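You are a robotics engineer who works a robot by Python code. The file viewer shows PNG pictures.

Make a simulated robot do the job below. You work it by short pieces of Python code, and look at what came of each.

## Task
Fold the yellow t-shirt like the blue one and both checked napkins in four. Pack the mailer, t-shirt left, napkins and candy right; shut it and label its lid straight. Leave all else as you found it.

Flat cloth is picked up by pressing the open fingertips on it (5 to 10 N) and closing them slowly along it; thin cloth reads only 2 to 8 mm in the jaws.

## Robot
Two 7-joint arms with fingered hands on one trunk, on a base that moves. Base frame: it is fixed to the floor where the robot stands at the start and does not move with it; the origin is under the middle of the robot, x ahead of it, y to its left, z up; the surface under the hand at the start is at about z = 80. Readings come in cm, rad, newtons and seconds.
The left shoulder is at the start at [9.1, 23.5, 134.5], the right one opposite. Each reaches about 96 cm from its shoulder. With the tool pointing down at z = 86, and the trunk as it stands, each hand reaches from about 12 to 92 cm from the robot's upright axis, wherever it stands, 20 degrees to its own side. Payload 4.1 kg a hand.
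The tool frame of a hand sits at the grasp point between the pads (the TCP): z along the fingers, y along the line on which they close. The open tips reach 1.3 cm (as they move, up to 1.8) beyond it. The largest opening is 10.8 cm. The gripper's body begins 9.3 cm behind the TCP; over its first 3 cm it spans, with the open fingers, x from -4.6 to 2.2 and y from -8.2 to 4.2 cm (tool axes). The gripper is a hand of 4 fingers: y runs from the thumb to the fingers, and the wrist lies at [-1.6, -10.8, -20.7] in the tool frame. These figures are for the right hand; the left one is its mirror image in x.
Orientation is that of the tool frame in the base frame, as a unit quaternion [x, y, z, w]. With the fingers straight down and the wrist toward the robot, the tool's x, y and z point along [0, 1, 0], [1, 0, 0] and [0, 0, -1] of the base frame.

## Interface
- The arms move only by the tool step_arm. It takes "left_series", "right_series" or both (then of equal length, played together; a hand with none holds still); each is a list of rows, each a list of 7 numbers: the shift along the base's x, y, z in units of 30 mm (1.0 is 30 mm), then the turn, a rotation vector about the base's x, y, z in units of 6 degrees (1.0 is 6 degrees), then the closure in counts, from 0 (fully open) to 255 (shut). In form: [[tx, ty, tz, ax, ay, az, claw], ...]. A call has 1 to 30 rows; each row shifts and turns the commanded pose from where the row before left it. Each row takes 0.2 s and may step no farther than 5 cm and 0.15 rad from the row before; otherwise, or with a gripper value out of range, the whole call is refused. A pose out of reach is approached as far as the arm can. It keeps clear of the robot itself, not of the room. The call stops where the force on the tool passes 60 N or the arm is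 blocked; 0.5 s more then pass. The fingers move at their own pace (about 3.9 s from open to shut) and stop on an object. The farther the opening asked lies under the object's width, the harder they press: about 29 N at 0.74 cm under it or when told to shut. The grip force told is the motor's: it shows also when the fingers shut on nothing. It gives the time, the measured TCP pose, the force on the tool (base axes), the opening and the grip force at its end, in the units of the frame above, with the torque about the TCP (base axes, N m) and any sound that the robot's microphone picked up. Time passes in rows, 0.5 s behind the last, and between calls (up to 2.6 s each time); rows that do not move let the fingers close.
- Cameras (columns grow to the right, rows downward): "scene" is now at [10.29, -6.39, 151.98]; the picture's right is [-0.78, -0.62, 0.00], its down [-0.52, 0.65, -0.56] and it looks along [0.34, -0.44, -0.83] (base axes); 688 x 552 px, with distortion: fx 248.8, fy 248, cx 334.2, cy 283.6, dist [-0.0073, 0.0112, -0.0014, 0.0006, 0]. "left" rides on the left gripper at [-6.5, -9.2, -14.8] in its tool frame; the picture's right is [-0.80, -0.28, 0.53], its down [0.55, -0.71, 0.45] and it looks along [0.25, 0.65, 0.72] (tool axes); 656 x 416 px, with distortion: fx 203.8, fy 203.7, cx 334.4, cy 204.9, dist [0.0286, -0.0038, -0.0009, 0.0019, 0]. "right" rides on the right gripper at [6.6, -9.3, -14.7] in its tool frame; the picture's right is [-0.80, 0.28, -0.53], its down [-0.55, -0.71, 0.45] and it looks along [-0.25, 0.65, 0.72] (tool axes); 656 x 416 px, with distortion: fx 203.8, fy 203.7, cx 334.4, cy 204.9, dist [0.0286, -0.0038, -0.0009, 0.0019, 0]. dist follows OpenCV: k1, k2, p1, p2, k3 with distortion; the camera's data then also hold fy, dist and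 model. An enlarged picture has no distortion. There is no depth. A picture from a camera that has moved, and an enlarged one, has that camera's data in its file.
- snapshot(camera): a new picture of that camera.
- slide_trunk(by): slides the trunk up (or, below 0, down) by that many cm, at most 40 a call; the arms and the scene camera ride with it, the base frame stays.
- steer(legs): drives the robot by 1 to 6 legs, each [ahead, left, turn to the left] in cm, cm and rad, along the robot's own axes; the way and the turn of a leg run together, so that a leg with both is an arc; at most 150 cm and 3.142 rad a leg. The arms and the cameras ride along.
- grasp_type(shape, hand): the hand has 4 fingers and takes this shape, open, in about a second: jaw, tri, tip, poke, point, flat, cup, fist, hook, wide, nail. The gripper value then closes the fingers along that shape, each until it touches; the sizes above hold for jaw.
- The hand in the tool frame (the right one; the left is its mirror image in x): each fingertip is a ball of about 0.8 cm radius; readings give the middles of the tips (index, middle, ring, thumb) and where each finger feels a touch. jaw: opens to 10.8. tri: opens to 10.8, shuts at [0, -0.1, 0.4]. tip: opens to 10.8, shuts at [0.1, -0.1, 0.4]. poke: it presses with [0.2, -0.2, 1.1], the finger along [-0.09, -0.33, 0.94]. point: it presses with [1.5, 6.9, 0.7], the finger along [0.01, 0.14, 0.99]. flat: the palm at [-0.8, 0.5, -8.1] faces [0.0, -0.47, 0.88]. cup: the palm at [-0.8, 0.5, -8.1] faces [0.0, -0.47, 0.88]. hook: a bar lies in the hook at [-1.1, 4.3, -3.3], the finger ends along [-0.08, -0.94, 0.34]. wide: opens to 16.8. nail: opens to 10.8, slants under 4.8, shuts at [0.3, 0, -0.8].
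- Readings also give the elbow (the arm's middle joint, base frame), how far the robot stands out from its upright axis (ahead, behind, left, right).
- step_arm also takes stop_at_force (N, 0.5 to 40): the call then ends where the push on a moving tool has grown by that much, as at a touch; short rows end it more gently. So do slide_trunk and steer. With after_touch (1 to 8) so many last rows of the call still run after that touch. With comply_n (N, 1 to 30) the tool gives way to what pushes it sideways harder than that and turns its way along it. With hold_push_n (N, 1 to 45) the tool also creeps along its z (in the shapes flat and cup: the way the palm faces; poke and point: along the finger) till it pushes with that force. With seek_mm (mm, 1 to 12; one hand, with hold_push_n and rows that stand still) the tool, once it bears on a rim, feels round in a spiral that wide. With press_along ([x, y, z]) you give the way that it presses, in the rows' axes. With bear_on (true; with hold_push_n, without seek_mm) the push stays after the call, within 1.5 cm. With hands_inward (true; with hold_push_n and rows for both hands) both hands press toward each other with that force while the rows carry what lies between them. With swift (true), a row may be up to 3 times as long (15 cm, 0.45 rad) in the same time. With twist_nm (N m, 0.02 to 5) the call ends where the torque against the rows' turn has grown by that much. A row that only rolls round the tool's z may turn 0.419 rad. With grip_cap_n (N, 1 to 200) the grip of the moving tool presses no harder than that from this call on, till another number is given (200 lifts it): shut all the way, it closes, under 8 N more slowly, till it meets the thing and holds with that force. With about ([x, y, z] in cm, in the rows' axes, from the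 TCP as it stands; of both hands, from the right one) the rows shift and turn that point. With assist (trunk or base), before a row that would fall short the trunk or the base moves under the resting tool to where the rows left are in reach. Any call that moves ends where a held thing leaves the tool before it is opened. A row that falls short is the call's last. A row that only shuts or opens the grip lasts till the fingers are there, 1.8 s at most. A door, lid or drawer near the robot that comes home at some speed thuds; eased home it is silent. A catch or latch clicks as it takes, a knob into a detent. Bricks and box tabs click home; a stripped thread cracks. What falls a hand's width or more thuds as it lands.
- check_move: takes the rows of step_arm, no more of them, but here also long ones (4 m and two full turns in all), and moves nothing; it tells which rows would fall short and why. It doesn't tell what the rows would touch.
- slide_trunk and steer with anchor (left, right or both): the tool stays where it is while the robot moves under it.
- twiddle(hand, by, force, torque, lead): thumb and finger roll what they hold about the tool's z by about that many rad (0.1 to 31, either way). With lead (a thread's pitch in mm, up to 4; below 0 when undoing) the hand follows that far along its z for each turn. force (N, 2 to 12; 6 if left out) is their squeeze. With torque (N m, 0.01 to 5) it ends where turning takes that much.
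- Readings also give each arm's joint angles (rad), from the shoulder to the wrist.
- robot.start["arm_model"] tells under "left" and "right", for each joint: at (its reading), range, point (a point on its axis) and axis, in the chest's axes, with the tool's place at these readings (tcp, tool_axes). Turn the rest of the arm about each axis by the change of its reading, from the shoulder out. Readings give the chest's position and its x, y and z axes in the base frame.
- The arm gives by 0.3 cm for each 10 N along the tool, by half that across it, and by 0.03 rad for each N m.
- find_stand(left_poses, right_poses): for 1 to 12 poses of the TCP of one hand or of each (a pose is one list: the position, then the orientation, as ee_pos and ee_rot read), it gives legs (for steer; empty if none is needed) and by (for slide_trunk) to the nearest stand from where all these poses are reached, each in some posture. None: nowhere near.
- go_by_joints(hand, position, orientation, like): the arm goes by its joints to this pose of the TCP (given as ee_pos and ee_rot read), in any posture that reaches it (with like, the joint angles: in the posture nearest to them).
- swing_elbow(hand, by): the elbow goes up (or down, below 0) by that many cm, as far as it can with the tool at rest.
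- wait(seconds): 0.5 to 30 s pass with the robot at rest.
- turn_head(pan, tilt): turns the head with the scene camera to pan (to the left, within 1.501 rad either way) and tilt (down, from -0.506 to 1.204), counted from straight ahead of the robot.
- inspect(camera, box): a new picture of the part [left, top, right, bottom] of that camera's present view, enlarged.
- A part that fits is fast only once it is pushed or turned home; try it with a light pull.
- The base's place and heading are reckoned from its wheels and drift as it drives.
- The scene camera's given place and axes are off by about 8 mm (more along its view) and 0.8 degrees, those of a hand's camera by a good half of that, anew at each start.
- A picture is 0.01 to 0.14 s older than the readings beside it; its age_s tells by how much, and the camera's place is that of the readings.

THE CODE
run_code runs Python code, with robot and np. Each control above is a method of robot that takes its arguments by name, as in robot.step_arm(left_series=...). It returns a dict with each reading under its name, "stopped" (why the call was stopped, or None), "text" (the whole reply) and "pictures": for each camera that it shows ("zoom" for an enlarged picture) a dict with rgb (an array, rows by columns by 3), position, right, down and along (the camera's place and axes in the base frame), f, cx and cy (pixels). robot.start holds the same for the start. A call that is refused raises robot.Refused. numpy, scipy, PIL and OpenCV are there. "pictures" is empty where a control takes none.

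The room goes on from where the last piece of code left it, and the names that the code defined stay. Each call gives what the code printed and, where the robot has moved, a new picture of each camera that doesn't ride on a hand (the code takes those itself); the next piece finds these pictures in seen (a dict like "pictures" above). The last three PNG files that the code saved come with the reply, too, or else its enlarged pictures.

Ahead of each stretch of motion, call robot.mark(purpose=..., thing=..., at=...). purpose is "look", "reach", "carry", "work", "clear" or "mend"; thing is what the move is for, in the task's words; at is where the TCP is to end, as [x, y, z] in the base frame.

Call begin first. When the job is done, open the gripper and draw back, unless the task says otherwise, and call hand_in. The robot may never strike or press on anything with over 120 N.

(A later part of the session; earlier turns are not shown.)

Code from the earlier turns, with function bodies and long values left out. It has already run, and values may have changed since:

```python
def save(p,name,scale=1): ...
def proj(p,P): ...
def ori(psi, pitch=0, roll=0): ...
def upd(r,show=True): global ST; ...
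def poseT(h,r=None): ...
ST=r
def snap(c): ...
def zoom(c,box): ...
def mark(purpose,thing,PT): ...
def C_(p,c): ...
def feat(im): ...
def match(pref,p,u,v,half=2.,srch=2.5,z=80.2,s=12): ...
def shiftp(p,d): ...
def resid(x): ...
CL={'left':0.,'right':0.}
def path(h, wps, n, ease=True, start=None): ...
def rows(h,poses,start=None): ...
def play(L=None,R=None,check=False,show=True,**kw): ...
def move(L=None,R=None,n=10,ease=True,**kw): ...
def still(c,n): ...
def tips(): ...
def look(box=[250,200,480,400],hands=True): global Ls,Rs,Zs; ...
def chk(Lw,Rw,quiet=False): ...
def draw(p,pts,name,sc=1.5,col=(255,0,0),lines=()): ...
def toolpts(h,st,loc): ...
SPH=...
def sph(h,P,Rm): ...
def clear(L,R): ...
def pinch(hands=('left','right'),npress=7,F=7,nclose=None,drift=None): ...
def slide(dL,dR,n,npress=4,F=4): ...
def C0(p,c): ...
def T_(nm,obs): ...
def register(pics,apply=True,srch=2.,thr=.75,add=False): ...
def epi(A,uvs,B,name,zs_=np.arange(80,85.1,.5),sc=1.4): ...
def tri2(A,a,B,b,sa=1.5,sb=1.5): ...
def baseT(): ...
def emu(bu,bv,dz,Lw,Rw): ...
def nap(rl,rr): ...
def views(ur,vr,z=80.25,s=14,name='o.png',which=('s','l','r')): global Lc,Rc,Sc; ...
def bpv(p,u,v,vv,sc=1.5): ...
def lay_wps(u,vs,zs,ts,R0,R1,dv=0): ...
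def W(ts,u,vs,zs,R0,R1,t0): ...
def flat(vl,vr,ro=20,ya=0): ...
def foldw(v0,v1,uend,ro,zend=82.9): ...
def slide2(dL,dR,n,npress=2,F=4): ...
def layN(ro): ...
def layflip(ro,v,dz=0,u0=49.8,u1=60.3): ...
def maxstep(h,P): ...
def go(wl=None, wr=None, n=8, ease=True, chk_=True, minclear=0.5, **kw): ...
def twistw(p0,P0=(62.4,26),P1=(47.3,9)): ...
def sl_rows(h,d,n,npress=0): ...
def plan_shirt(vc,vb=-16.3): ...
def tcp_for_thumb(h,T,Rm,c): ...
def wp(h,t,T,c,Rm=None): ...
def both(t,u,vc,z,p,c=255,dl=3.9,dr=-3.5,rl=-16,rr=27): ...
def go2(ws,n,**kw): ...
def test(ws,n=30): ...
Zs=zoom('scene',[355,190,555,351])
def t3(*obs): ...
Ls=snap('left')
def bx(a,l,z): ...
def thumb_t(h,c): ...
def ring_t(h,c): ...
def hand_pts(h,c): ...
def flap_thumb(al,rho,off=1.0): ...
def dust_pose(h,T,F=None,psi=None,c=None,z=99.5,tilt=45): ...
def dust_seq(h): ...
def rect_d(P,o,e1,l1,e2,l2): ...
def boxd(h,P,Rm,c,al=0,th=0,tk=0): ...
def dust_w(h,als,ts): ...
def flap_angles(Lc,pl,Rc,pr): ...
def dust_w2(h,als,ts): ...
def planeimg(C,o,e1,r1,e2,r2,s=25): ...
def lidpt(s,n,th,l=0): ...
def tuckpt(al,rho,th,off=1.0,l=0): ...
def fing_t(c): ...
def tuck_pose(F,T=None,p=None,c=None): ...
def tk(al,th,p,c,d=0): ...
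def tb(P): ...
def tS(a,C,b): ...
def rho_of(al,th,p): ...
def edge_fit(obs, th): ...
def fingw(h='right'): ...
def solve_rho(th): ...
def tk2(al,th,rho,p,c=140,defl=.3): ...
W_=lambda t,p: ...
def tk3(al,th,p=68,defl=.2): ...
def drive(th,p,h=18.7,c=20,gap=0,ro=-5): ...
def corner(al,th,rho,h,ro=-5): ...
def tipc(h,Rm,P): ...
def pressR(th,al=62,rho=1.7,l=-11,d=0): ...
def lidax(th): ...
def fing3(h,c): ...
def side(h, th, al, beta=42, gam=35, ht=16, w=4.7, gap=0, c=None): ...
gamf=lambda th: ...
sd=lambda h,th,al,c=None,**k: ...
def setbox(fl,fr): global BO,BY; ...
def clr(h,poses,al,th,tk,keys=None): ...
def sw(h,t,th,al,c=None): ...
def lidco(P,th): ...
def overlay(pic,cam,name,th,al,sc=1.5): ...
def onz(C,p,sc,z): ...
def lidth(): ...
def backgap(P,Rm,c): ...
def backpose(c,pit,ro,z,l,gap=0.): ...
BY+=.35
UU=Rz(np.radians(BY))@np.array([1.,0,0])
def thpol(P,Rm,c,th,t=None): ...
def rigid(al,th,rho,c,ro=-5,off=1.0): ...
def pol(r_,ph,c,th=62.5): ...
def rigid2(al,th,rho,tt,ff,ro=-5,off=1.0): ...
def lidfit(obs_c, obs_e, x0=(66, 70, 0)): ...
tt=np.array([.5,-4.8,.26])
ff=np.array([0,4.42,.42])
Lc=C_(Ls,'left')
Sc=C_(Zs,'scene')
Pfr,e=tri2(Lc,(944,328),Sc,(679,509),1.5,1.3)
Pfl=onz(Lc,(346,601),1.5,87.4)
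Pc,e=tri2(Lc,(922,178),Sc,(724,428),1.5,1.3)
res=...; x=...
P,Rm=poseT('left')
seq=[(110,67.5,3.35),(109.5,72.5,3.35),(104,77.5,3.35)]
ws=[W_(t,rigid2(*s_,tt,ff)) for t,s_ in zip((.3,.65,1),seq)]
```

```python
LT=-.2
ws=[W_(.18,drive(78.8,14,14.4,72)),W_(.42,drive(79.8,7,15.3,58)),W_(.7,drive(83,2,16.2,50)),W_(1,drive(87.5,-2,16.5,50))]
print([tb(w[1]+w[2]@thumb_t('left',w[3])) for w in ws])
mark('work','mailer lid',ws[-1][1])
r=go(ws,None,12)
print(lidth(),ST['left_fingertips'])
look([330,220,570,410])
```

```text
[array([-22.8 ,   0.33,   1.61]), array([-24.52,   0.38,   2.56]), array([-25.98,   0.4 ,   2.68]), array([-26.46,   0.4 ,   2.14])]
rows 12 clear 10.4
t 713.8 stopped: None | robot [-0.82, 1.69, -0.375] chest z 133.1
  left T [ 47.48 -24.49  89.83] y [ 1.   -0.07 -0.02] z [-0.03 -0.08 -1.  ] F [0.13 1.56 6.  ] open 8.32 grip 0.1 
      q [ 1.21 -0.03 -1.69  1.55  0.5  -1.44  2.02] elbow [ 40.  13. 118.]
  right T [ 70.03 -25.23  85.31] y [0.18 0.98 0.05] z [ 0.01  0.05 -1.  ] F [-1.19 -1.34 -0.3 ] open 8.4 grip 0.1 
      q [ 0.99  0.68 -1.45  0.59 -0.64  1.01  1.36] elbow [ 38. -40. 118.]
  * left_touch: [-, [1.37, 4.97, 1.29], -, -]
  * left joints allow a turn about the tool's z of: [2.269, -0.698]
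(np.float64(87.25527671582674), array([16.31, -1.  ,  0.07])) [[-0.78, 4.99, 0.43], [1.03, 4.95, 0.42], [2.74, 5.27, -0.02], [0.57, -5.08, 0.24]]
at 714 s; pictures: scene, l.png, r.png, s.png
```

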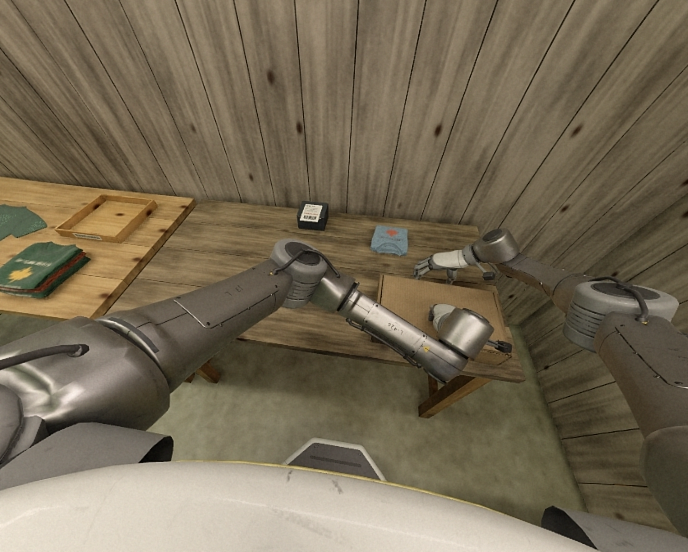

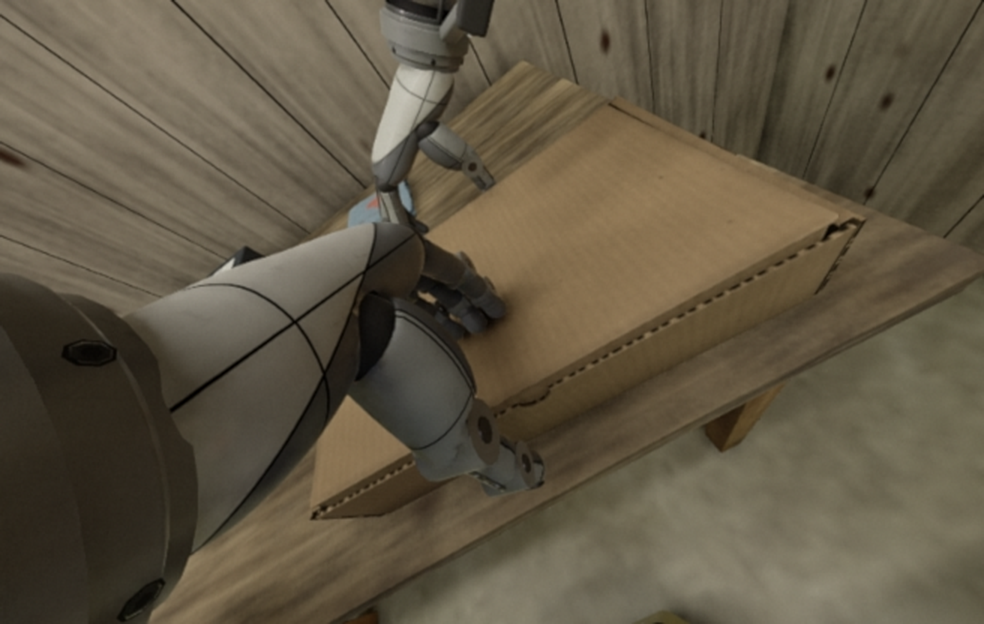

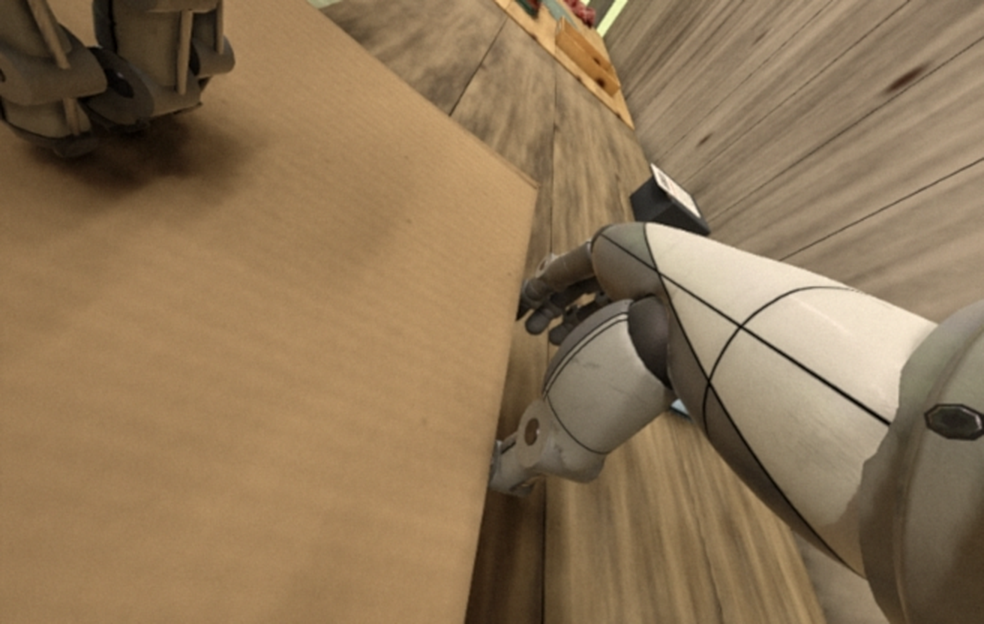

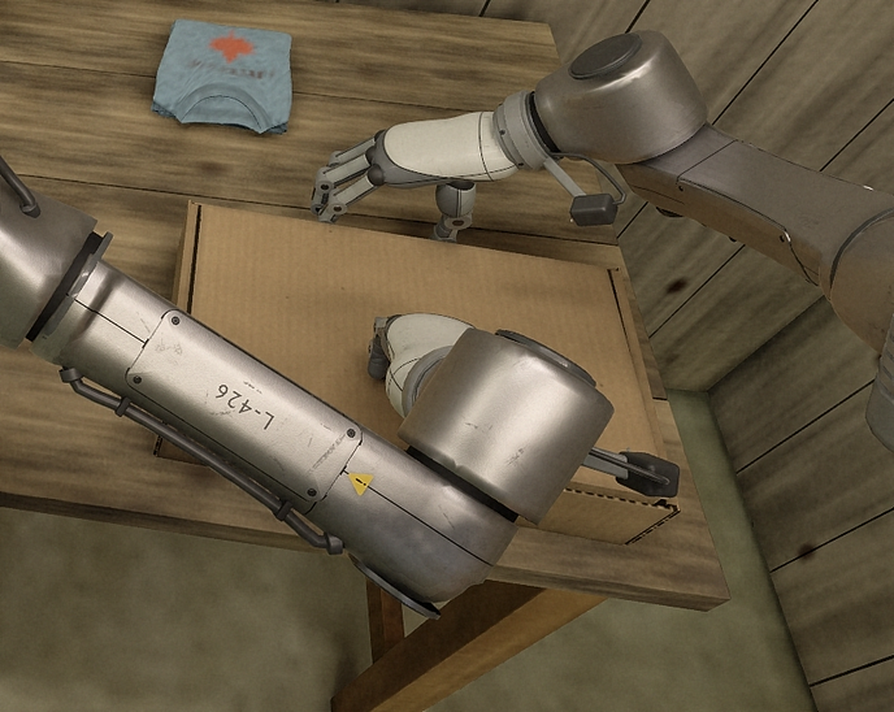

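```python
P,Rm=poseT('left')
L=path('left',[(1,P+[0,0,-1.7],Rm,50)],6,ease=False)
mark('work','mailer lid',L[-1][0])
r=play(L,None,stop_at_force=10)
print(lidth(),ST['left_fingertips'])
look([330,220,570,410])
```

```text
t 715.9 stopped: stopped in row 6 (left hand): the force on the tool changed by as much as was asked; the commanded pose now lies on the row's line, as far along as the tool got | robot [-0.82, 1.69, -0.375] chest z 133.09
  left T [ 47.42 -24.59  88.76] y [ 1.   -0.07 -0.01] z [-0.02 -0.08 -1.  ] F [-0.82  0.43  6.7 ] open 8.48 grip 0.1 
      q [ 1.19 -0.04 -1.71  1.53  0.48 -1.43  2.02] elbow [ 40.  13. 117.]
  right T [ 70.   -25.21  85.32] y [0.18 0.98 0.05] z [ 0.01  0.05 -1.  ] F [-0.84 -0.87 -1.1 ] open 8.01 grip 0.0 
      q [ 0.99  0.68 -1.45  0.59 -0.64  1.02  1.36] elbow [ 38. -40. 118.]
  * left_touch: [-, [1.42, 5.26, 1.25], -, -]
  * left joints allow a turn about the tool's z of: [2.269, -0.698]
  * stopped in row 6 (left hand): the force on the tool changed by as much as was asked; the commanded pose now lies on the row's line, as far along as the tool got
(np.float64(90.96460199043908), array([16.2, -1. , -0.1])) [[-0.78, 4.99, 0.43], [0.93, 5.09, 0.52], [2.7, 5.07, 0.04], [0.57, -5.08, 0.24]]
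at 716 s; pictures: scene, l.png, r.png, s.png
```

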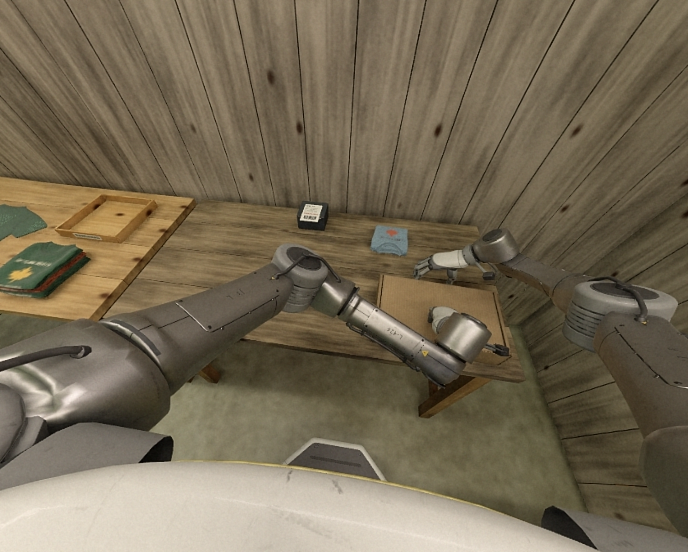

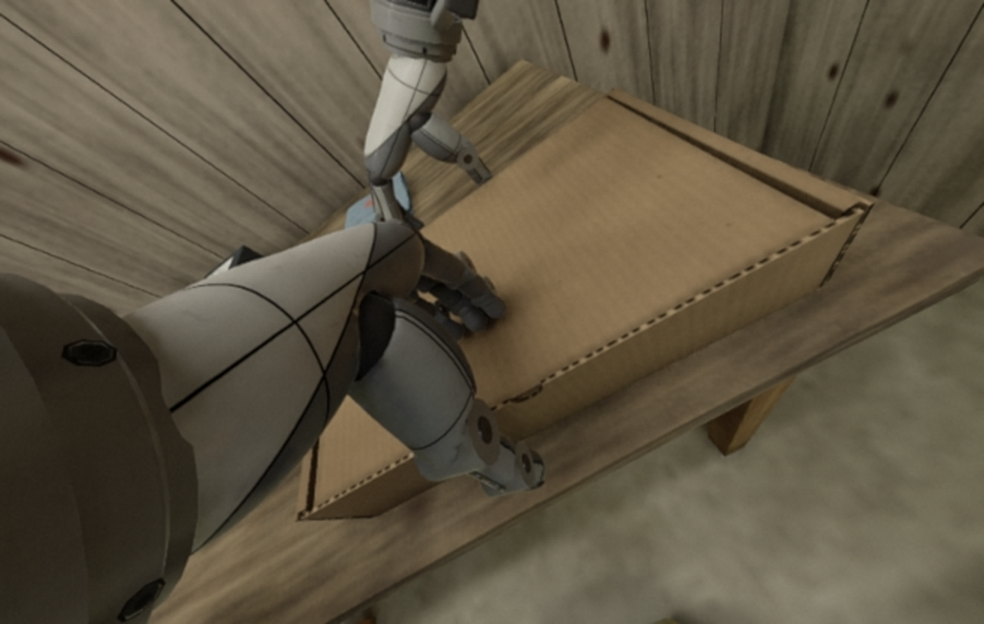

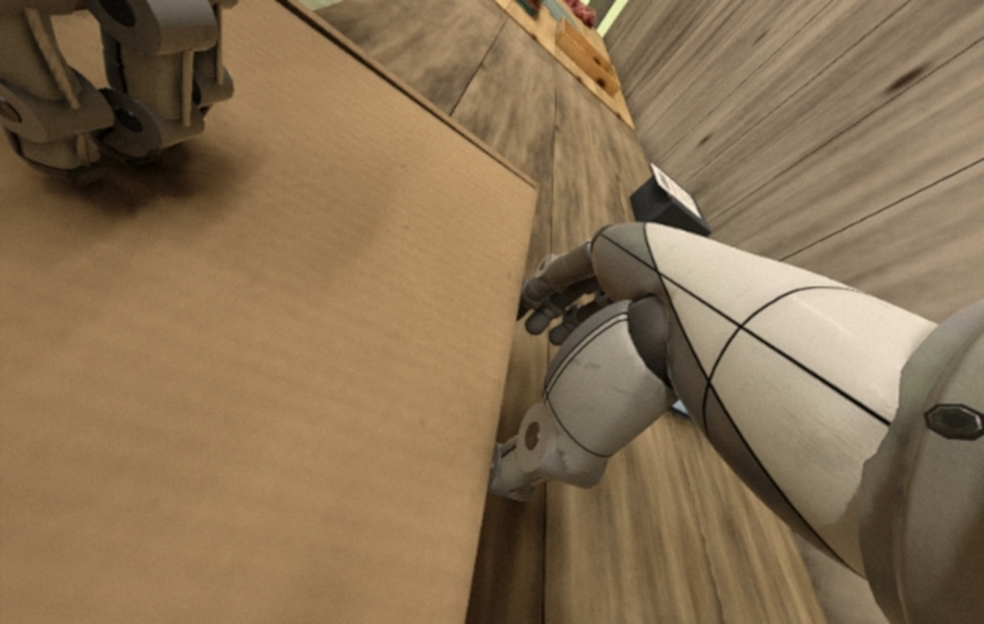

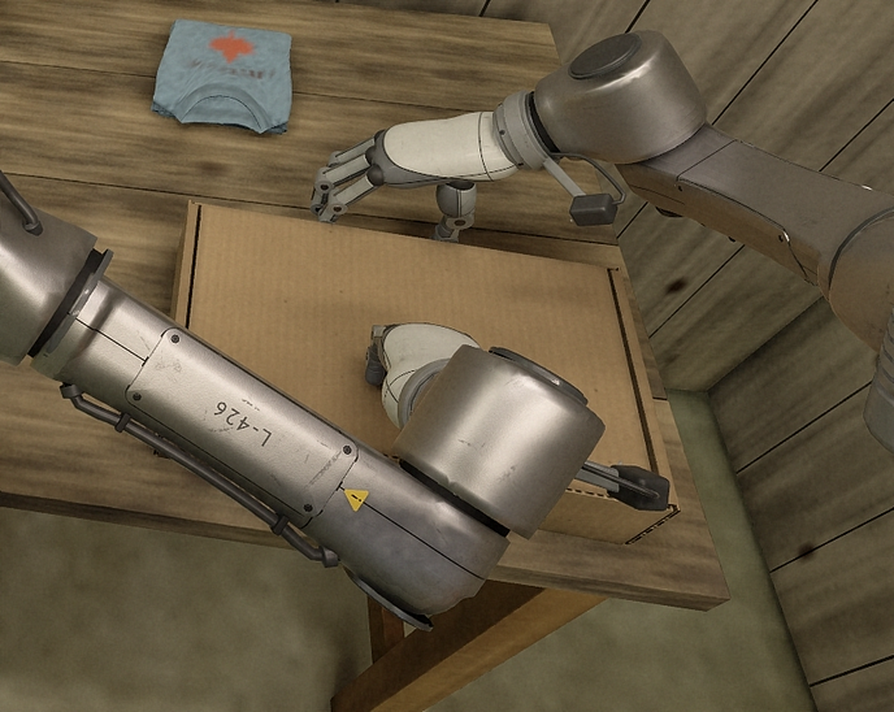

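```python
P,Rm=poseT('left');Pr,Rr=poseT('right')
mark('clear','mailer lid',P+[0,0,3.2])
r=go([(1,P+[0,0,3.2],Rm,50)],[(.4,Pr+.8*UU+[0,0,1.5],Rr,60),(1,Pr+.8*UU+[0,-1,7],Rr,60)],5)
look([330,220,570,410])
Zl=zoom('scene',[280,185,350,241]);save(Zl,'z.png',1.3)
```

```text
rows 5 clear 12.3
t 718.0 stopped: None | robot [-0.82, 1.69, -0.375] chest z 133.09
  left T [ 47.44 -24.53  91.76] y [ 1.   -0.07 -0.03] z [-0.03 -0.08 -1.  ] F [-1.62 -1.08  0.2 ] open 8.45 grip 0.1 
      q [ 1.22 -0.02 -1.65  1.59  0.52 -1.48  2.  ] elbow [ 41.  13. 118.]
  right T [ 70.75 -26.34  92.27] y [0.18 0.98 0.05] z [ 0.01  0.05 -1.  ] F [-0.98 -0.5  -0.9 ] open 8.01 grip 0.0 
      q [ 1.06  0.81 -1.44  0.74 -0.67  1.03  1.48] elbow [ 38. -43. 123.]
  * left joints allow a turn about the tool's z of: [2.094, -0.698]
  * right joints allow a turn about the tool's z of: [1.222, -0.349]
at 718 s; pictures: scene, r.png, s.png, z.png
```

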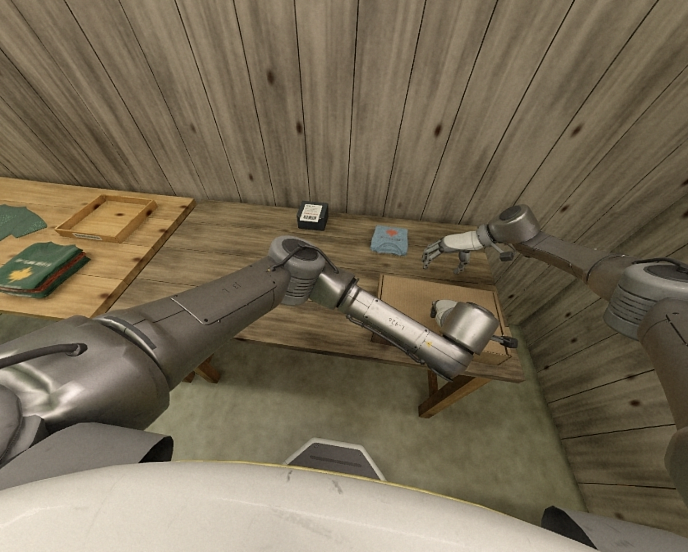

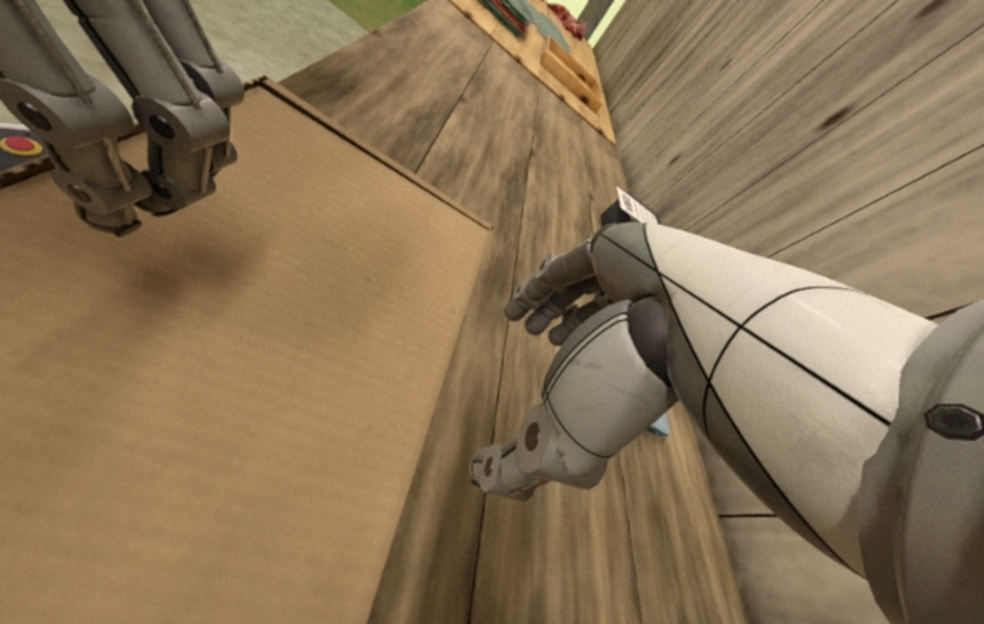

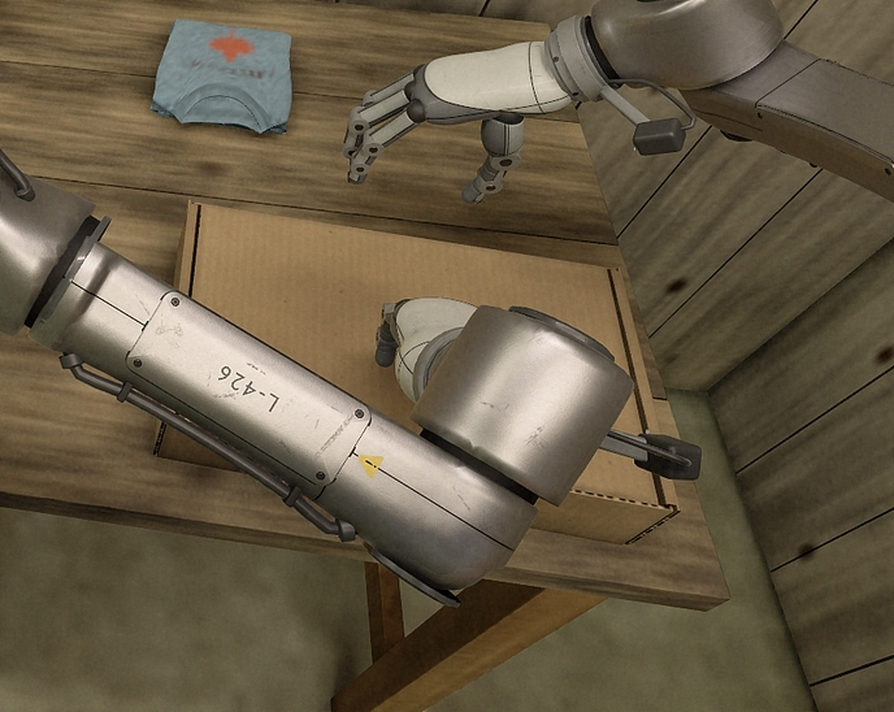

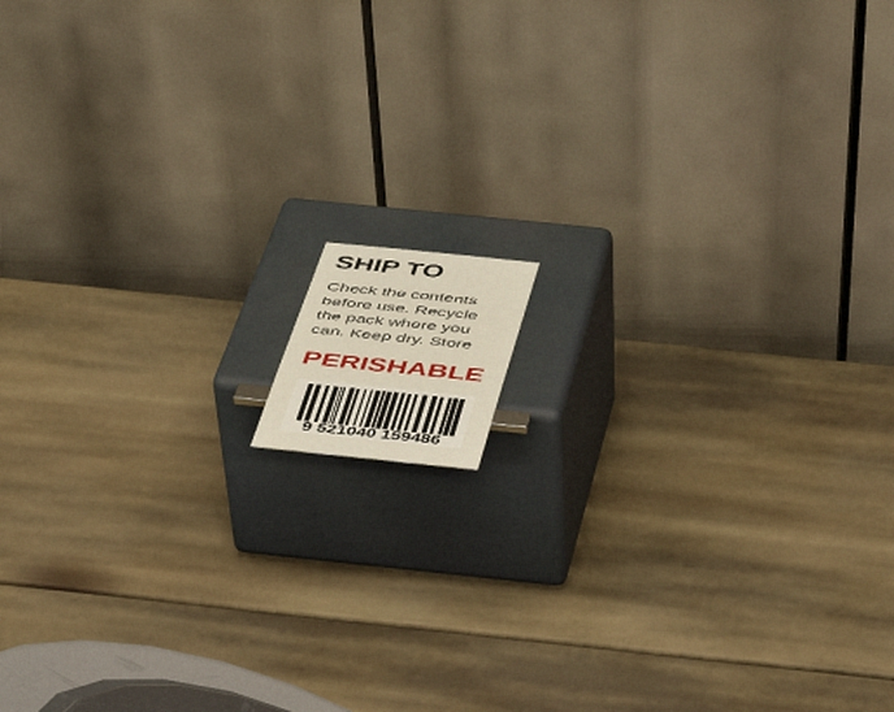

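```python
Zr=zoom('right',[385,110,455,170]);save(Zr,'r.png',1.3)
Sl=C_(Zl,'scene')
for z in(87.6,88.0):
    print(z,[np.round(onz(Sl,p,1.3,z)[:2],2) for p in[(250,447),(478,470),(538,262),(326,242)]],'peel',[np.round(onz(Sl,p,1.3,z)[:2],2) for p in[(234,400),(527,429)]],'body',[np.round(onz(Sl,p,1.3,z)[:2],2) for p in[(215,385),(560,418),(612,230),(287,198)]])
print('foot',[np.round(onz(Sl,p,1.3,80.15)[:2],2) for p in[(237,551),(565,585)]])
print(baseT())
```

```text
87.6 [array([94.15, 27.04]), array([94.13, 19.43]), array([105.75,  19.49]), array([105.76,  27.04])] peel [array([96.5 , 28.13]), array([96.49, 18.23])] body [array([97.2 , 28.95]), array([97.24, 17.25]), array([108.04,  17.25]), array([108.15,  28.98])]
88.0 [array([93.64, 26.88]), array([93.63, 19.32]), array([105.18,  19.38]), array([105.18,  26.88])] peel [array([95.99, 27.97]), array([95.97, 18.12])] body [array([96.68, 28.78]), array([96.72, 17.15]), array([107.45,  17.15]), array([107.56,  28.8 ])]
foot [array([97.74, 29.12]), array([97.71, 17.33])]
[-1.15  0.66]
at 718 s; pictures: r.png
```

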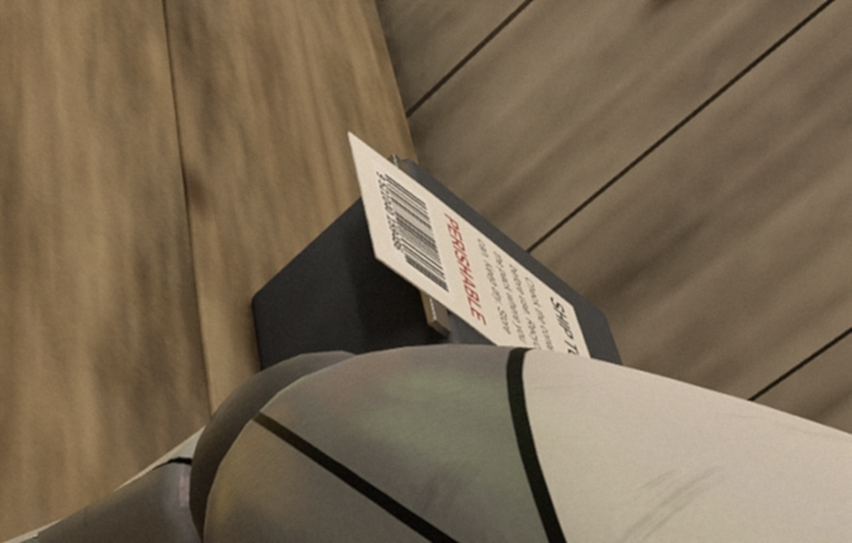

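```python
Rl=C_(Zr,'right')
for a,b in[((250,447),(349,131)),((478,470),(376,258)),((527,431),(430,324)),((234,402),(393,156))]: print(tri2(Sl,a,Rl,b,1.3,1.3))
for p in(45,55,65):
    Rm=ori(0,p,0);print(p,'wrist',np.round(Rm@[1.6,-10.8,-20.7],1),'cam',np.round(Rm@[-6.5,-9.2,-14.8],1))
    H=hand_pts('left',230);W=H[:,:3]@Rm.T;i=(W[:,2]-H[:,3]).argsort()[:3];print('  lowest',[(int(k),np.round(W[k],1),round(W[k,2]-H[k,3],1)) for k in i])
    for bu,dz in[(-1.15,-20),(-1.15,-10),(6,-10),(10,0),(14,0)]:
        print('  base',bu,dz,end='');emu(bu,.66,dz,[([50,-10,103],ori(0,p/2,0)),([85,23,92],Rm),([95.3,23.2,87.7],Rm)],None)
print(SPH)
```

```text
(array([94.36, 27.06, 87.59]), array([0.12, 0.12]))
(array([94.36, 19.45, 87.52]), array([0.07, 0.07]))
(array([96.81, 18.27, 87.35]), array([0.06, 0.06]))
(array([96.83, 28.19, 87.47]), array([0.16, 0.16]))
45 wrist [-22.3   1.6   7. ] cam [-17.   -6.5   4. ]
  lowest [(50, array([-0.8, -0. , -1.2]), np.float64(-2.1)), (49, array([-1.4,  0.1, -1.1]), np.float64(-2.0)), (45, array([-3.1,  0.4, -0.8]), np.float64(-2.0))]
  base -1.15 -20    every row is in reach
  base -1.15 -10    left hand would fall short: row 3 (row 3: joint 7 at its end (1 is at the shoulder); short by 0.9 cm and 0.0 rad; another posture of the arm reaches the last pose; with assist the robot looks for a place from which the rows are in reach)
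  base 6 -10    every row is in reach
  base 10 0    every row is in reach
  base 14 0    left hand would fall short: row 1 (row 1: the arm would meet the robot's body; short by 0.7 cm and 0.017 rad; another posture of the arm reaches the last pose; with assist the robot looks for a place from which the rows are in reach)
55 wrist [-23.2   1.6   3. ] cam [-17.4  -6.5   1. ]
  lowest [(45, array([-3. ,  0.4, -1.3]), np.float64(-2.5)), (52, array([-23.2,   1.6,   3. ]), np.float64(-2.3)), (46, array([-3. ,  0.4, -1.3]), np.float64(-2.2))]
  base -1.15 -20    every row is in reach
  base -1.15 -10    left hand would fall short: row 3 (row 3: joint 7 at its end (1 is at the shoulder); short by 2.3 cm and 0.0 rad; another posture of the arm reaches the last pose; with assist the robot looks for a place from which the rows are in reach)
  base 6 -10    every row is in reach
  base 10 0    every row is in reach
  base 14 0    left hand would fall short: row 1, 2 (row 1: the arm would meet the robot's body; short by 1.9 cm and 0.052 rad; another posture of the arm reaches the last pose; with assist the robot looks for a place from which the rows are in reach)
65 wrist [-23.3   1.6  -1. ] cam [-17.3  -6.5  -2.1]
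  lowest [(52, array([-23.3,   1.6,  -1. ]), np.float64(-6.3)), (51, array([-18.6,  -7.1,  -2.6]), np.float64(-4.6)), (53, array([-17. ,   1.3,   0.2]), np.float64(-3.4))]
  base -1.15 -20    every row is in reach
  base -1.15 -10    left hand would fall short: row 3 (row 3: joint 7 at its end (1 is at the shoulder); short by 4.5 cm and 0.0 rad; the last pose is in reach with the trunk moved by -5.0 cm; with assist the robot looks for a place from which the rows are in reach)
  base 6 -10    every row is in reach
  base 10 0    left hand would fall short: row 3 (row 3: joint 7 at its end (1 is at the shoulder); short by 1.2 cm and 0.0 rad; another posture of the arm reaches the last pose; with assist the robot looks for a place from which the rows are in reach)
  base 14 0    left hand would fall short: row 1, 2 (row 1: the arm would meet the robot's body; short by 3.9 cm and 0.105 rad; another posture of the arm reaches the last pose; with assist the robot looks for a place from which the rows are in reach)
[[  7.1  -10.2  -15.8    2.  ]
 [ -1.6  -10.8  -20.7    5.3 ]
 [ -1.3   -7.   -15.5    3.6 ]
 [ -1.    -2.5  -10.5    3.7 ]
 [  1.1    3.    -6.     1.3 ]
 [  1.     2.5   -2.5    1.1 ]
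 [  0.9    1.     0.4    0.85]
 [ -3.3    3.    -6.     1.4 ]
 [ -2.8    1.     0.     0.85]
 [  0.    -3.8   -5.5    2.  ]
 [  0.    -1.     0.3    0.85]]
at 718 s; pictures: scene
```

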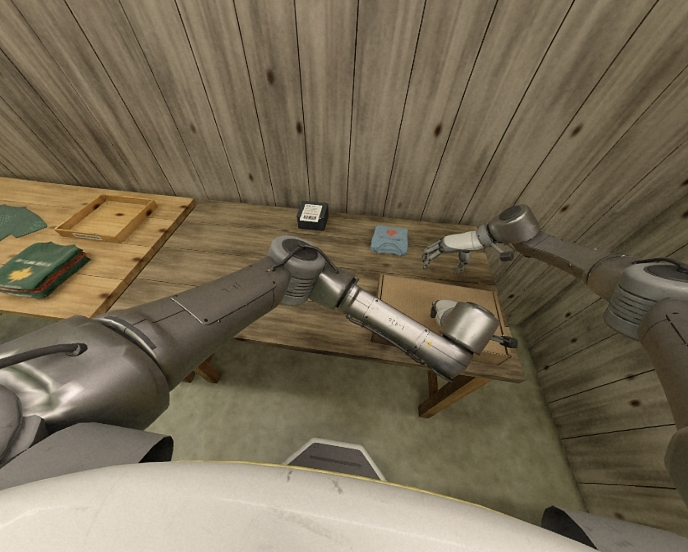

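```python
print([(j['range']) for j in robot.start['arm_model']['left']['joints']] if 'joints' in robot.start['arm_model']['left'] else robot.start['arm_model']['left'])
Rm=ori(0,60,0);Rp=ori(BY,60,0)
for bu,bv,dz in[(-1.15,.66,-20),(-1.15,.66,-25),(3,.66,-15),(6,.66,-10),(3,-10,-20),(6,-10,-20),(6,-15,-20)]:
    print('base',bu,bv,dz)
    emu(bu,bv,dz,[([55,-10,101],ori(0,20,0)),([85,23,92],Rm),([95.3,23.2,87.7],Rm),([85,23,97],Rm),([65,0,99],Rm),([53,-24.5,96],Rp),([52.5,-24.5,90.7],Rp)],None)
```

```text
{'at': [1.29521, 0.4119, -1.16867, 1.468, -2.42566, 1.41948, -1.84185], 'range': [[-1.15192, 2.96706], [-0.40143, 2.56563], [-2.56563, 2.56563], [0.03491, 2.51327], [-2.86234, 2.86234], [-2.00713, 2.00713], [-3.00197, 3.00197]], 'point': [[6.55, 16.87, 0.01], [8.64, 23.76, 1.52], [19.63, 25.9, -1.04], [45.93, 27.81, -6.79], [52.06, 18.65, -7.06], [53.85, -4.48, -9.92], [57.19, -4.49, -14.29]], 'axis': [[0.001, -0.956, -0.2933], [0.269, -0.2823, 0.9208], [-0.957, -0.1861, 0.2225], [-0.2051, -0.1085, -0.9727], [-0.3023, 0.9523, -0.0425], [0.7657, 0.2692, 0.5842], [-0.6068, 0.0012, 0.7948]], 'slides': [False, False, False, False, False, False, False], 'tcp': [64.8, -6.14, -30.54], 'tool_axes': [[-0.0005, 1.0, -0.0019], [1.0, 0.0005, 0.0063], [0.0063, -0.0019, -1.0]]}
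base -1.15 0.66 -20
    every row is in reach
base -1.15 0.66 -25
    every row is in reach
base 3 0.66 -15
    every row is in reach
base 6 0.66 -10
    every row is in reach
base 3 -10 -20
    every row is in reach
base 6 -10 -20
    left hand would fall short: row 1, 2 (row 1: joint 4, 6 at its end (1 is at the shoulder); short by 2.9 cm and 0.035 rad; another posture of the arm reaches the last pose; with assist the robot looks for a place from which the rows are in reach)
base 6 -15 -20
    left hand would fall short: row 1, 2 (row 1: joint 4, 6 at its end (1 is at the shoulder); short by 7.6 cm and 0.087 rad; another posture of the arm reaches the last pose; with assist the robot looks for a place from which the rows are in reach)
at 718 s; pictures: scene
```

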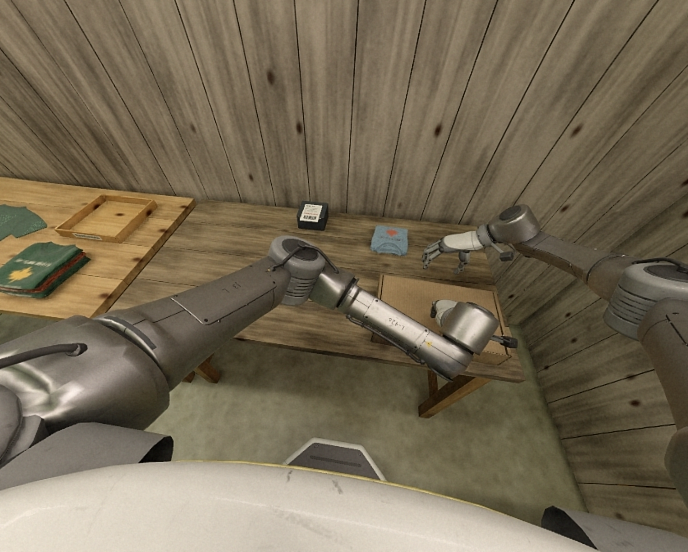

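```python
P,Rm=poseT('left')
mark('reach','label',[74,22,95])
r=go([(.2,P+[1.5,3,5.5],ori(BY,3,-4),40),(.6,[60,3,100],ori(-2,26,-2),10),(1,[74,22,95.5],ori(0,50,0),0)],None,17)
Zb=zoom('scene',[360,255,530,390]);save(Zb,'s.png',1.3)
r=upd(robot.grasp_type(shape='tri',hand='left'));CL['left']=0
r=upd(robot.slide_trunk(by=-20,anchor='both'))
Ls=snap('left');save(Ls,'l.png',1.5);print(ST['left_fingertips'])
```

```text
rows 22 clear 13.8
t 722.8 stopped: None | robot [-0.82, 1.69, -0.375] chest z 133.11
  left T [73.97 22.05 95.45] y [ 0.64 -0.    0.76] z [ 0.76 -0.   -0.64] F [ 2.23 -1.8  -0.9 ] open 10.79 grip 0.1 
      q [ 1.08  0.83 -1.92  1.47 -0.66 -1.19  2.51] elbow [ 37.  45. 123.]
  right T [ 70.77 -26.27  92.29] y [0.18 0.98 0.05] z [ 0.01  0.05 -1.  ] F [-0.39 -0.91 -1.1 ] open 8.01 grip 0.1 
      q [ 1.06  0.81 -1.44  0.74 -0.67  1.03  1.48] elbow [ 38. -43. 123.]
  * left joints allow a turn about the tool's z of: [2.269, -2.967]
t 723.7 stopped: None | robot [-0.82, 1.69, -0.375] chest z 133.11
  left T [73.97 22.1  95.49] y [ 0.64 -0.    0.76] z [ 0.76 -0.   -0.64] F [ 2.04 -1.87 -1.  ] open 10.56 grip 0.1 
      q [ 1.08  0.83 -1.92  1.47 -0.66 -1.19  2.51] elbow [ 37.  45. 123.]
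  right T [ 70.75 -26.26  92.29] y [0.18 0.98 0.05] z [ 0.01  0.05 -1.  ] F [-0.65 -0.8  -1.1 ] open 8.01 grip 0.0 
      q [ 1.06  0.81 -1.44  0.74 -0.67  1.03  1.48] elbow [ 38. -43. 123.]
t 727.2 stopped: None | robot [-0.82, 1.69, -0.375] chest z 113.21
  left T [73.98 22.15 95.6 ] y [ 0.64 -0.    0.76] z [ 0.76 -0.   -0.64] F [ 2.43 -1.5  -1.  ] open 10.56 grip 0.1 
      q [ 1.36  1.1  -1.86  1.89 -0.41 -1.16  2.25] elbow [ 36.  50. 116.]
  right T [ 70.74 -26.31  92.42] y [0.18 0.98 0.05] z [ 0.01  0.05 -1.  ] F [-1.3  -0.52 -0.8 ] open 8.01 grip 0.0 
      q [ 1.33  1.03 -1.45  1.   -0.7   1.16  1.75] elbow [ 38. -47. 115.]
[[-0.84, 6.23, 0.41], [0.93, 6.24, 0.43], [2.73, -0.78, -6.06], [0.63, -6.06, 0.24]]
at 727 s; pictures: scene, s.png, l.png
```

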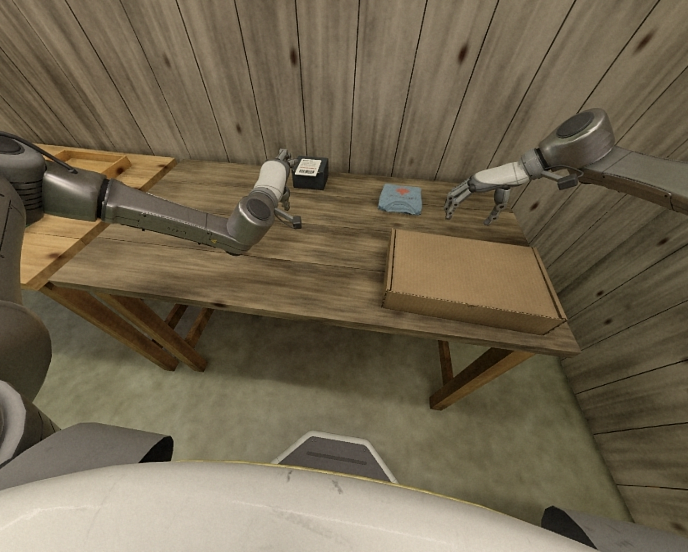

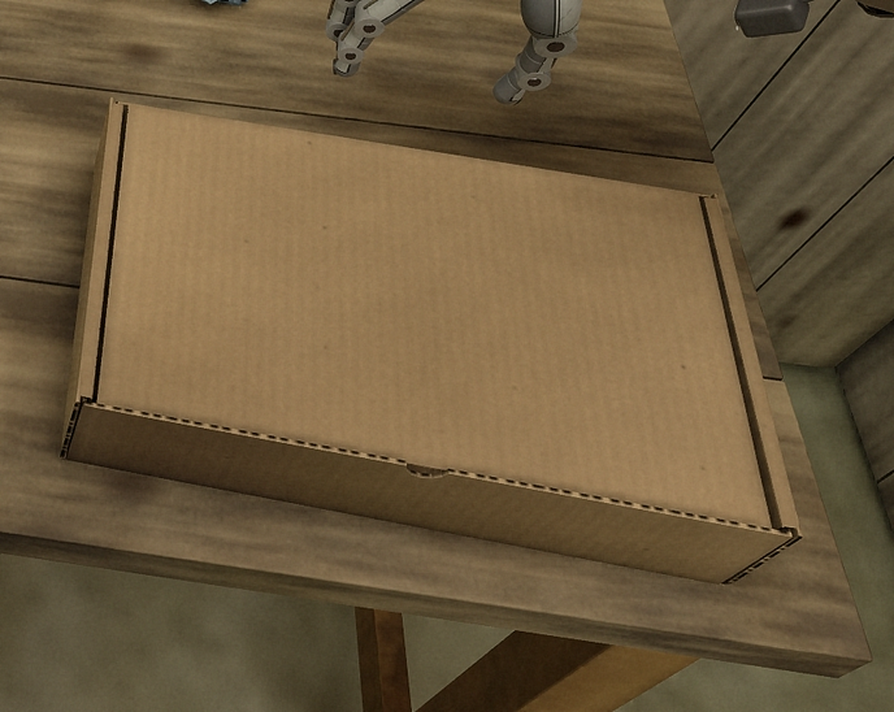

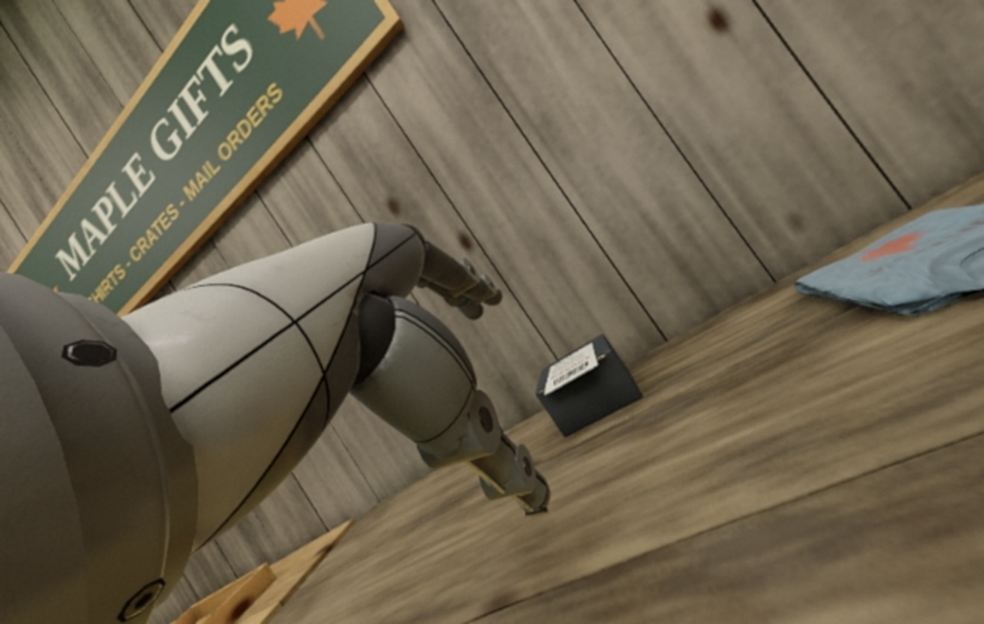

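```python
Sb=C_(Zb,'scene');cor=[onz(Sb,p,1.3,87.4) for p in[(76,398),(802,537),(718,196),(109,98)]];print(np.round(cor,2))
e1=cor[0]-cor[1];e2=cor[3]-cor[2];e3=cor[3]-cor[0];e4=cor[2]-cor[1]
print([np.degrees(np.arctan2(-e[0],e[1])) for e in(e1,e2)],[np.degrees(np.arctan2(e[1],e[0])) for e in(e3,e4)],np.mean(cor,0))
RL=ori(0,60,0)
mark('reach','label',[90.5,23.25,87.9])
r=go([(.6,[85,23,89.8],ori(0,58,0),120),(1,[90.5,23.25,87.9],RL,172)],None,14)
Ls=snap('left');save(Ls,'l.png',1.5);Zl=zoom('left',[290,170,450,290]);save(Zl,'z.png',1.3);Zs=zoom('scene',[265,135,345,200]);save(Zs,'s.png',1.3);print(ST['left_fingertips'])
```

```text
[[ 47.59  -5.96  87.4 ]
 [ 45.19 -43.75  87.4 ]
 [ 67.63 -45.08  87.4 ]
 [ 69.91  -7.13  87.4 ]]
[np.float64(-3.623005398464758), np.float64(-3.4287857350630606)] [np.float64(-2.9829121292268783), np.float64(-3.39140278016191)] [ 57.58 -25.48  87.4 ]
rows 14 clear 37.1
t 731.1 stopped: None | robot [-0.82, 1.69, -0.375] chest z 113.05
  left T [90.5  23.05 87.76] y [ 0.5  -0.    0.87] z [ 0.87  0.   -0.5 ] F [ 2.08  0.73 -0.6 ] open 3.46 grip 0.1 
      q [ 1.24  0.7  -1.85  0.97 -0.71 -0.9   2.69] elbow [ 42.  39. 106.]
  right T [ 70.75 -26.33  92.33] y [0.18 0.98 0.05] z [ 0.01  0.05 -1.  ] F [-1.06 -0.32 -1.  ] open 8.01 grip 0.0 
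      q [ 1.33  1.03 -1.45  1.   -0.7   1.16  1.75] elbow [ 38. -47. 115.]
  * left joints allow a turn about the tool's z of: [0.873, -2.618]
[[-0.81, 2.48, 0.51], [1.05, 2.5, 0.43], [2.73, -0.78, -6.06], [0.21, -2.44, 0.28]]
at 731 s; pictures: scene, l.png, z.png, s.png
```

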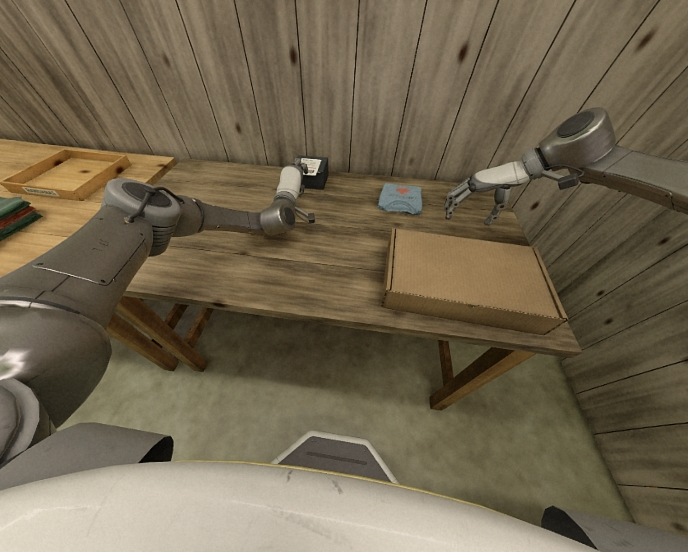

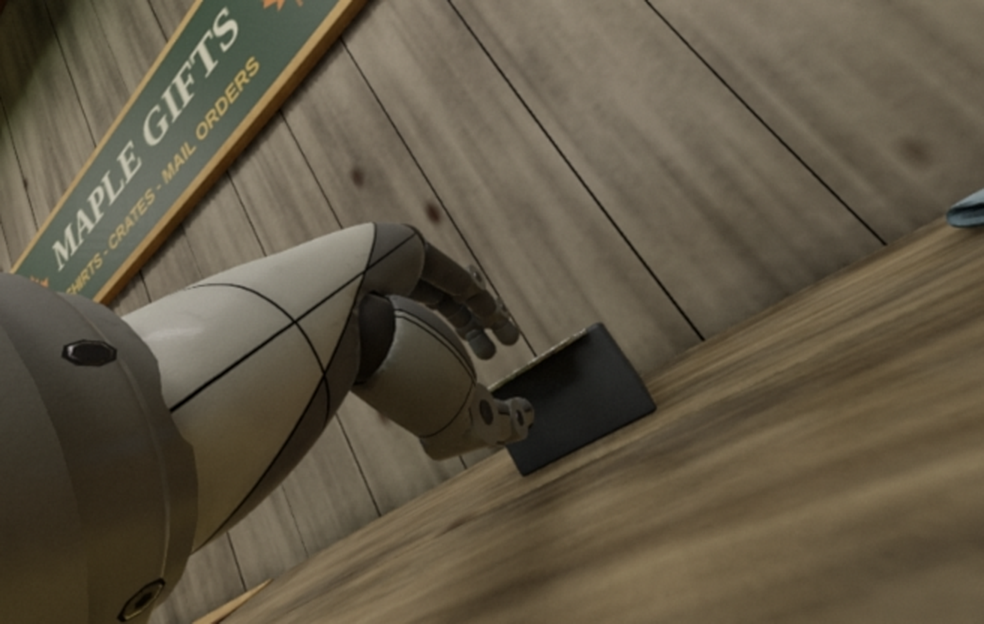

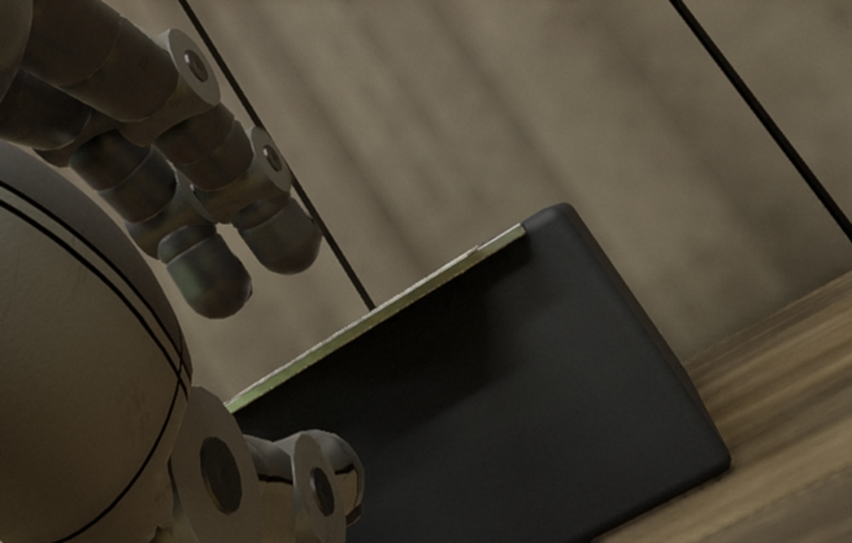

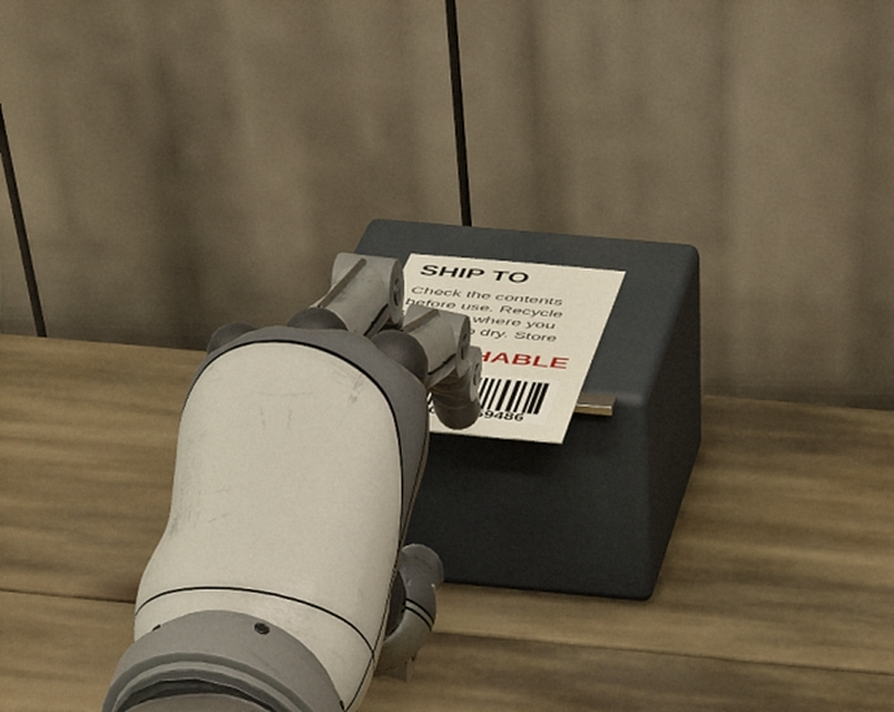

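```python
Lz=C_(Zl,'left');Sc=C_(Zs,'scene')
print(tri2(Lz,(478,246),Sc,(562,443),1.3,1.3),tri2(Lz,(523,229),Sc,(612,411),1.3,1.3),tri2(Lz,(731,463),Sc,(652,599),1.3,1.3),tri2(Lz,(478,246),Rl,(376,258),1.3,1.3))
P,Rm=poseT('left');tp=[P+Rm@np.array(x) for x in ST['left_fingertips']]
print(np.round(tp,2),(proj(Lz,tp)+.5)*1.3,(proj(Sc,tp)+.5)*1.3)
```

```text
(array([94.06, 19.22, 87.54]), array([0.17, 0.17])) (array([96.72, 18.24, 87.33]), array([0.02, 0.02])) (array([97.69, 17.29, 80.16]), array([0.02, 0.02])) (array([94.23, 19.1 , 87.6 ]), array([0.09, 0.09]))
[[92.17 22.24 89.66]
 [92.11 24.1  89.72]
 [84.84 25.76 90.09]
 [89.53 23.26 85.5 ]] [[287.08 244.32]
 [217.29 286.88]
 [-62.17 367.45]
 [315.77 475.76]] [[457.58 401.64]
 [398.34 395.83]
 [285.46 501.99]
 [418.57 568.27]]
at 731 s; pictures: none, as the robot has not moved
```

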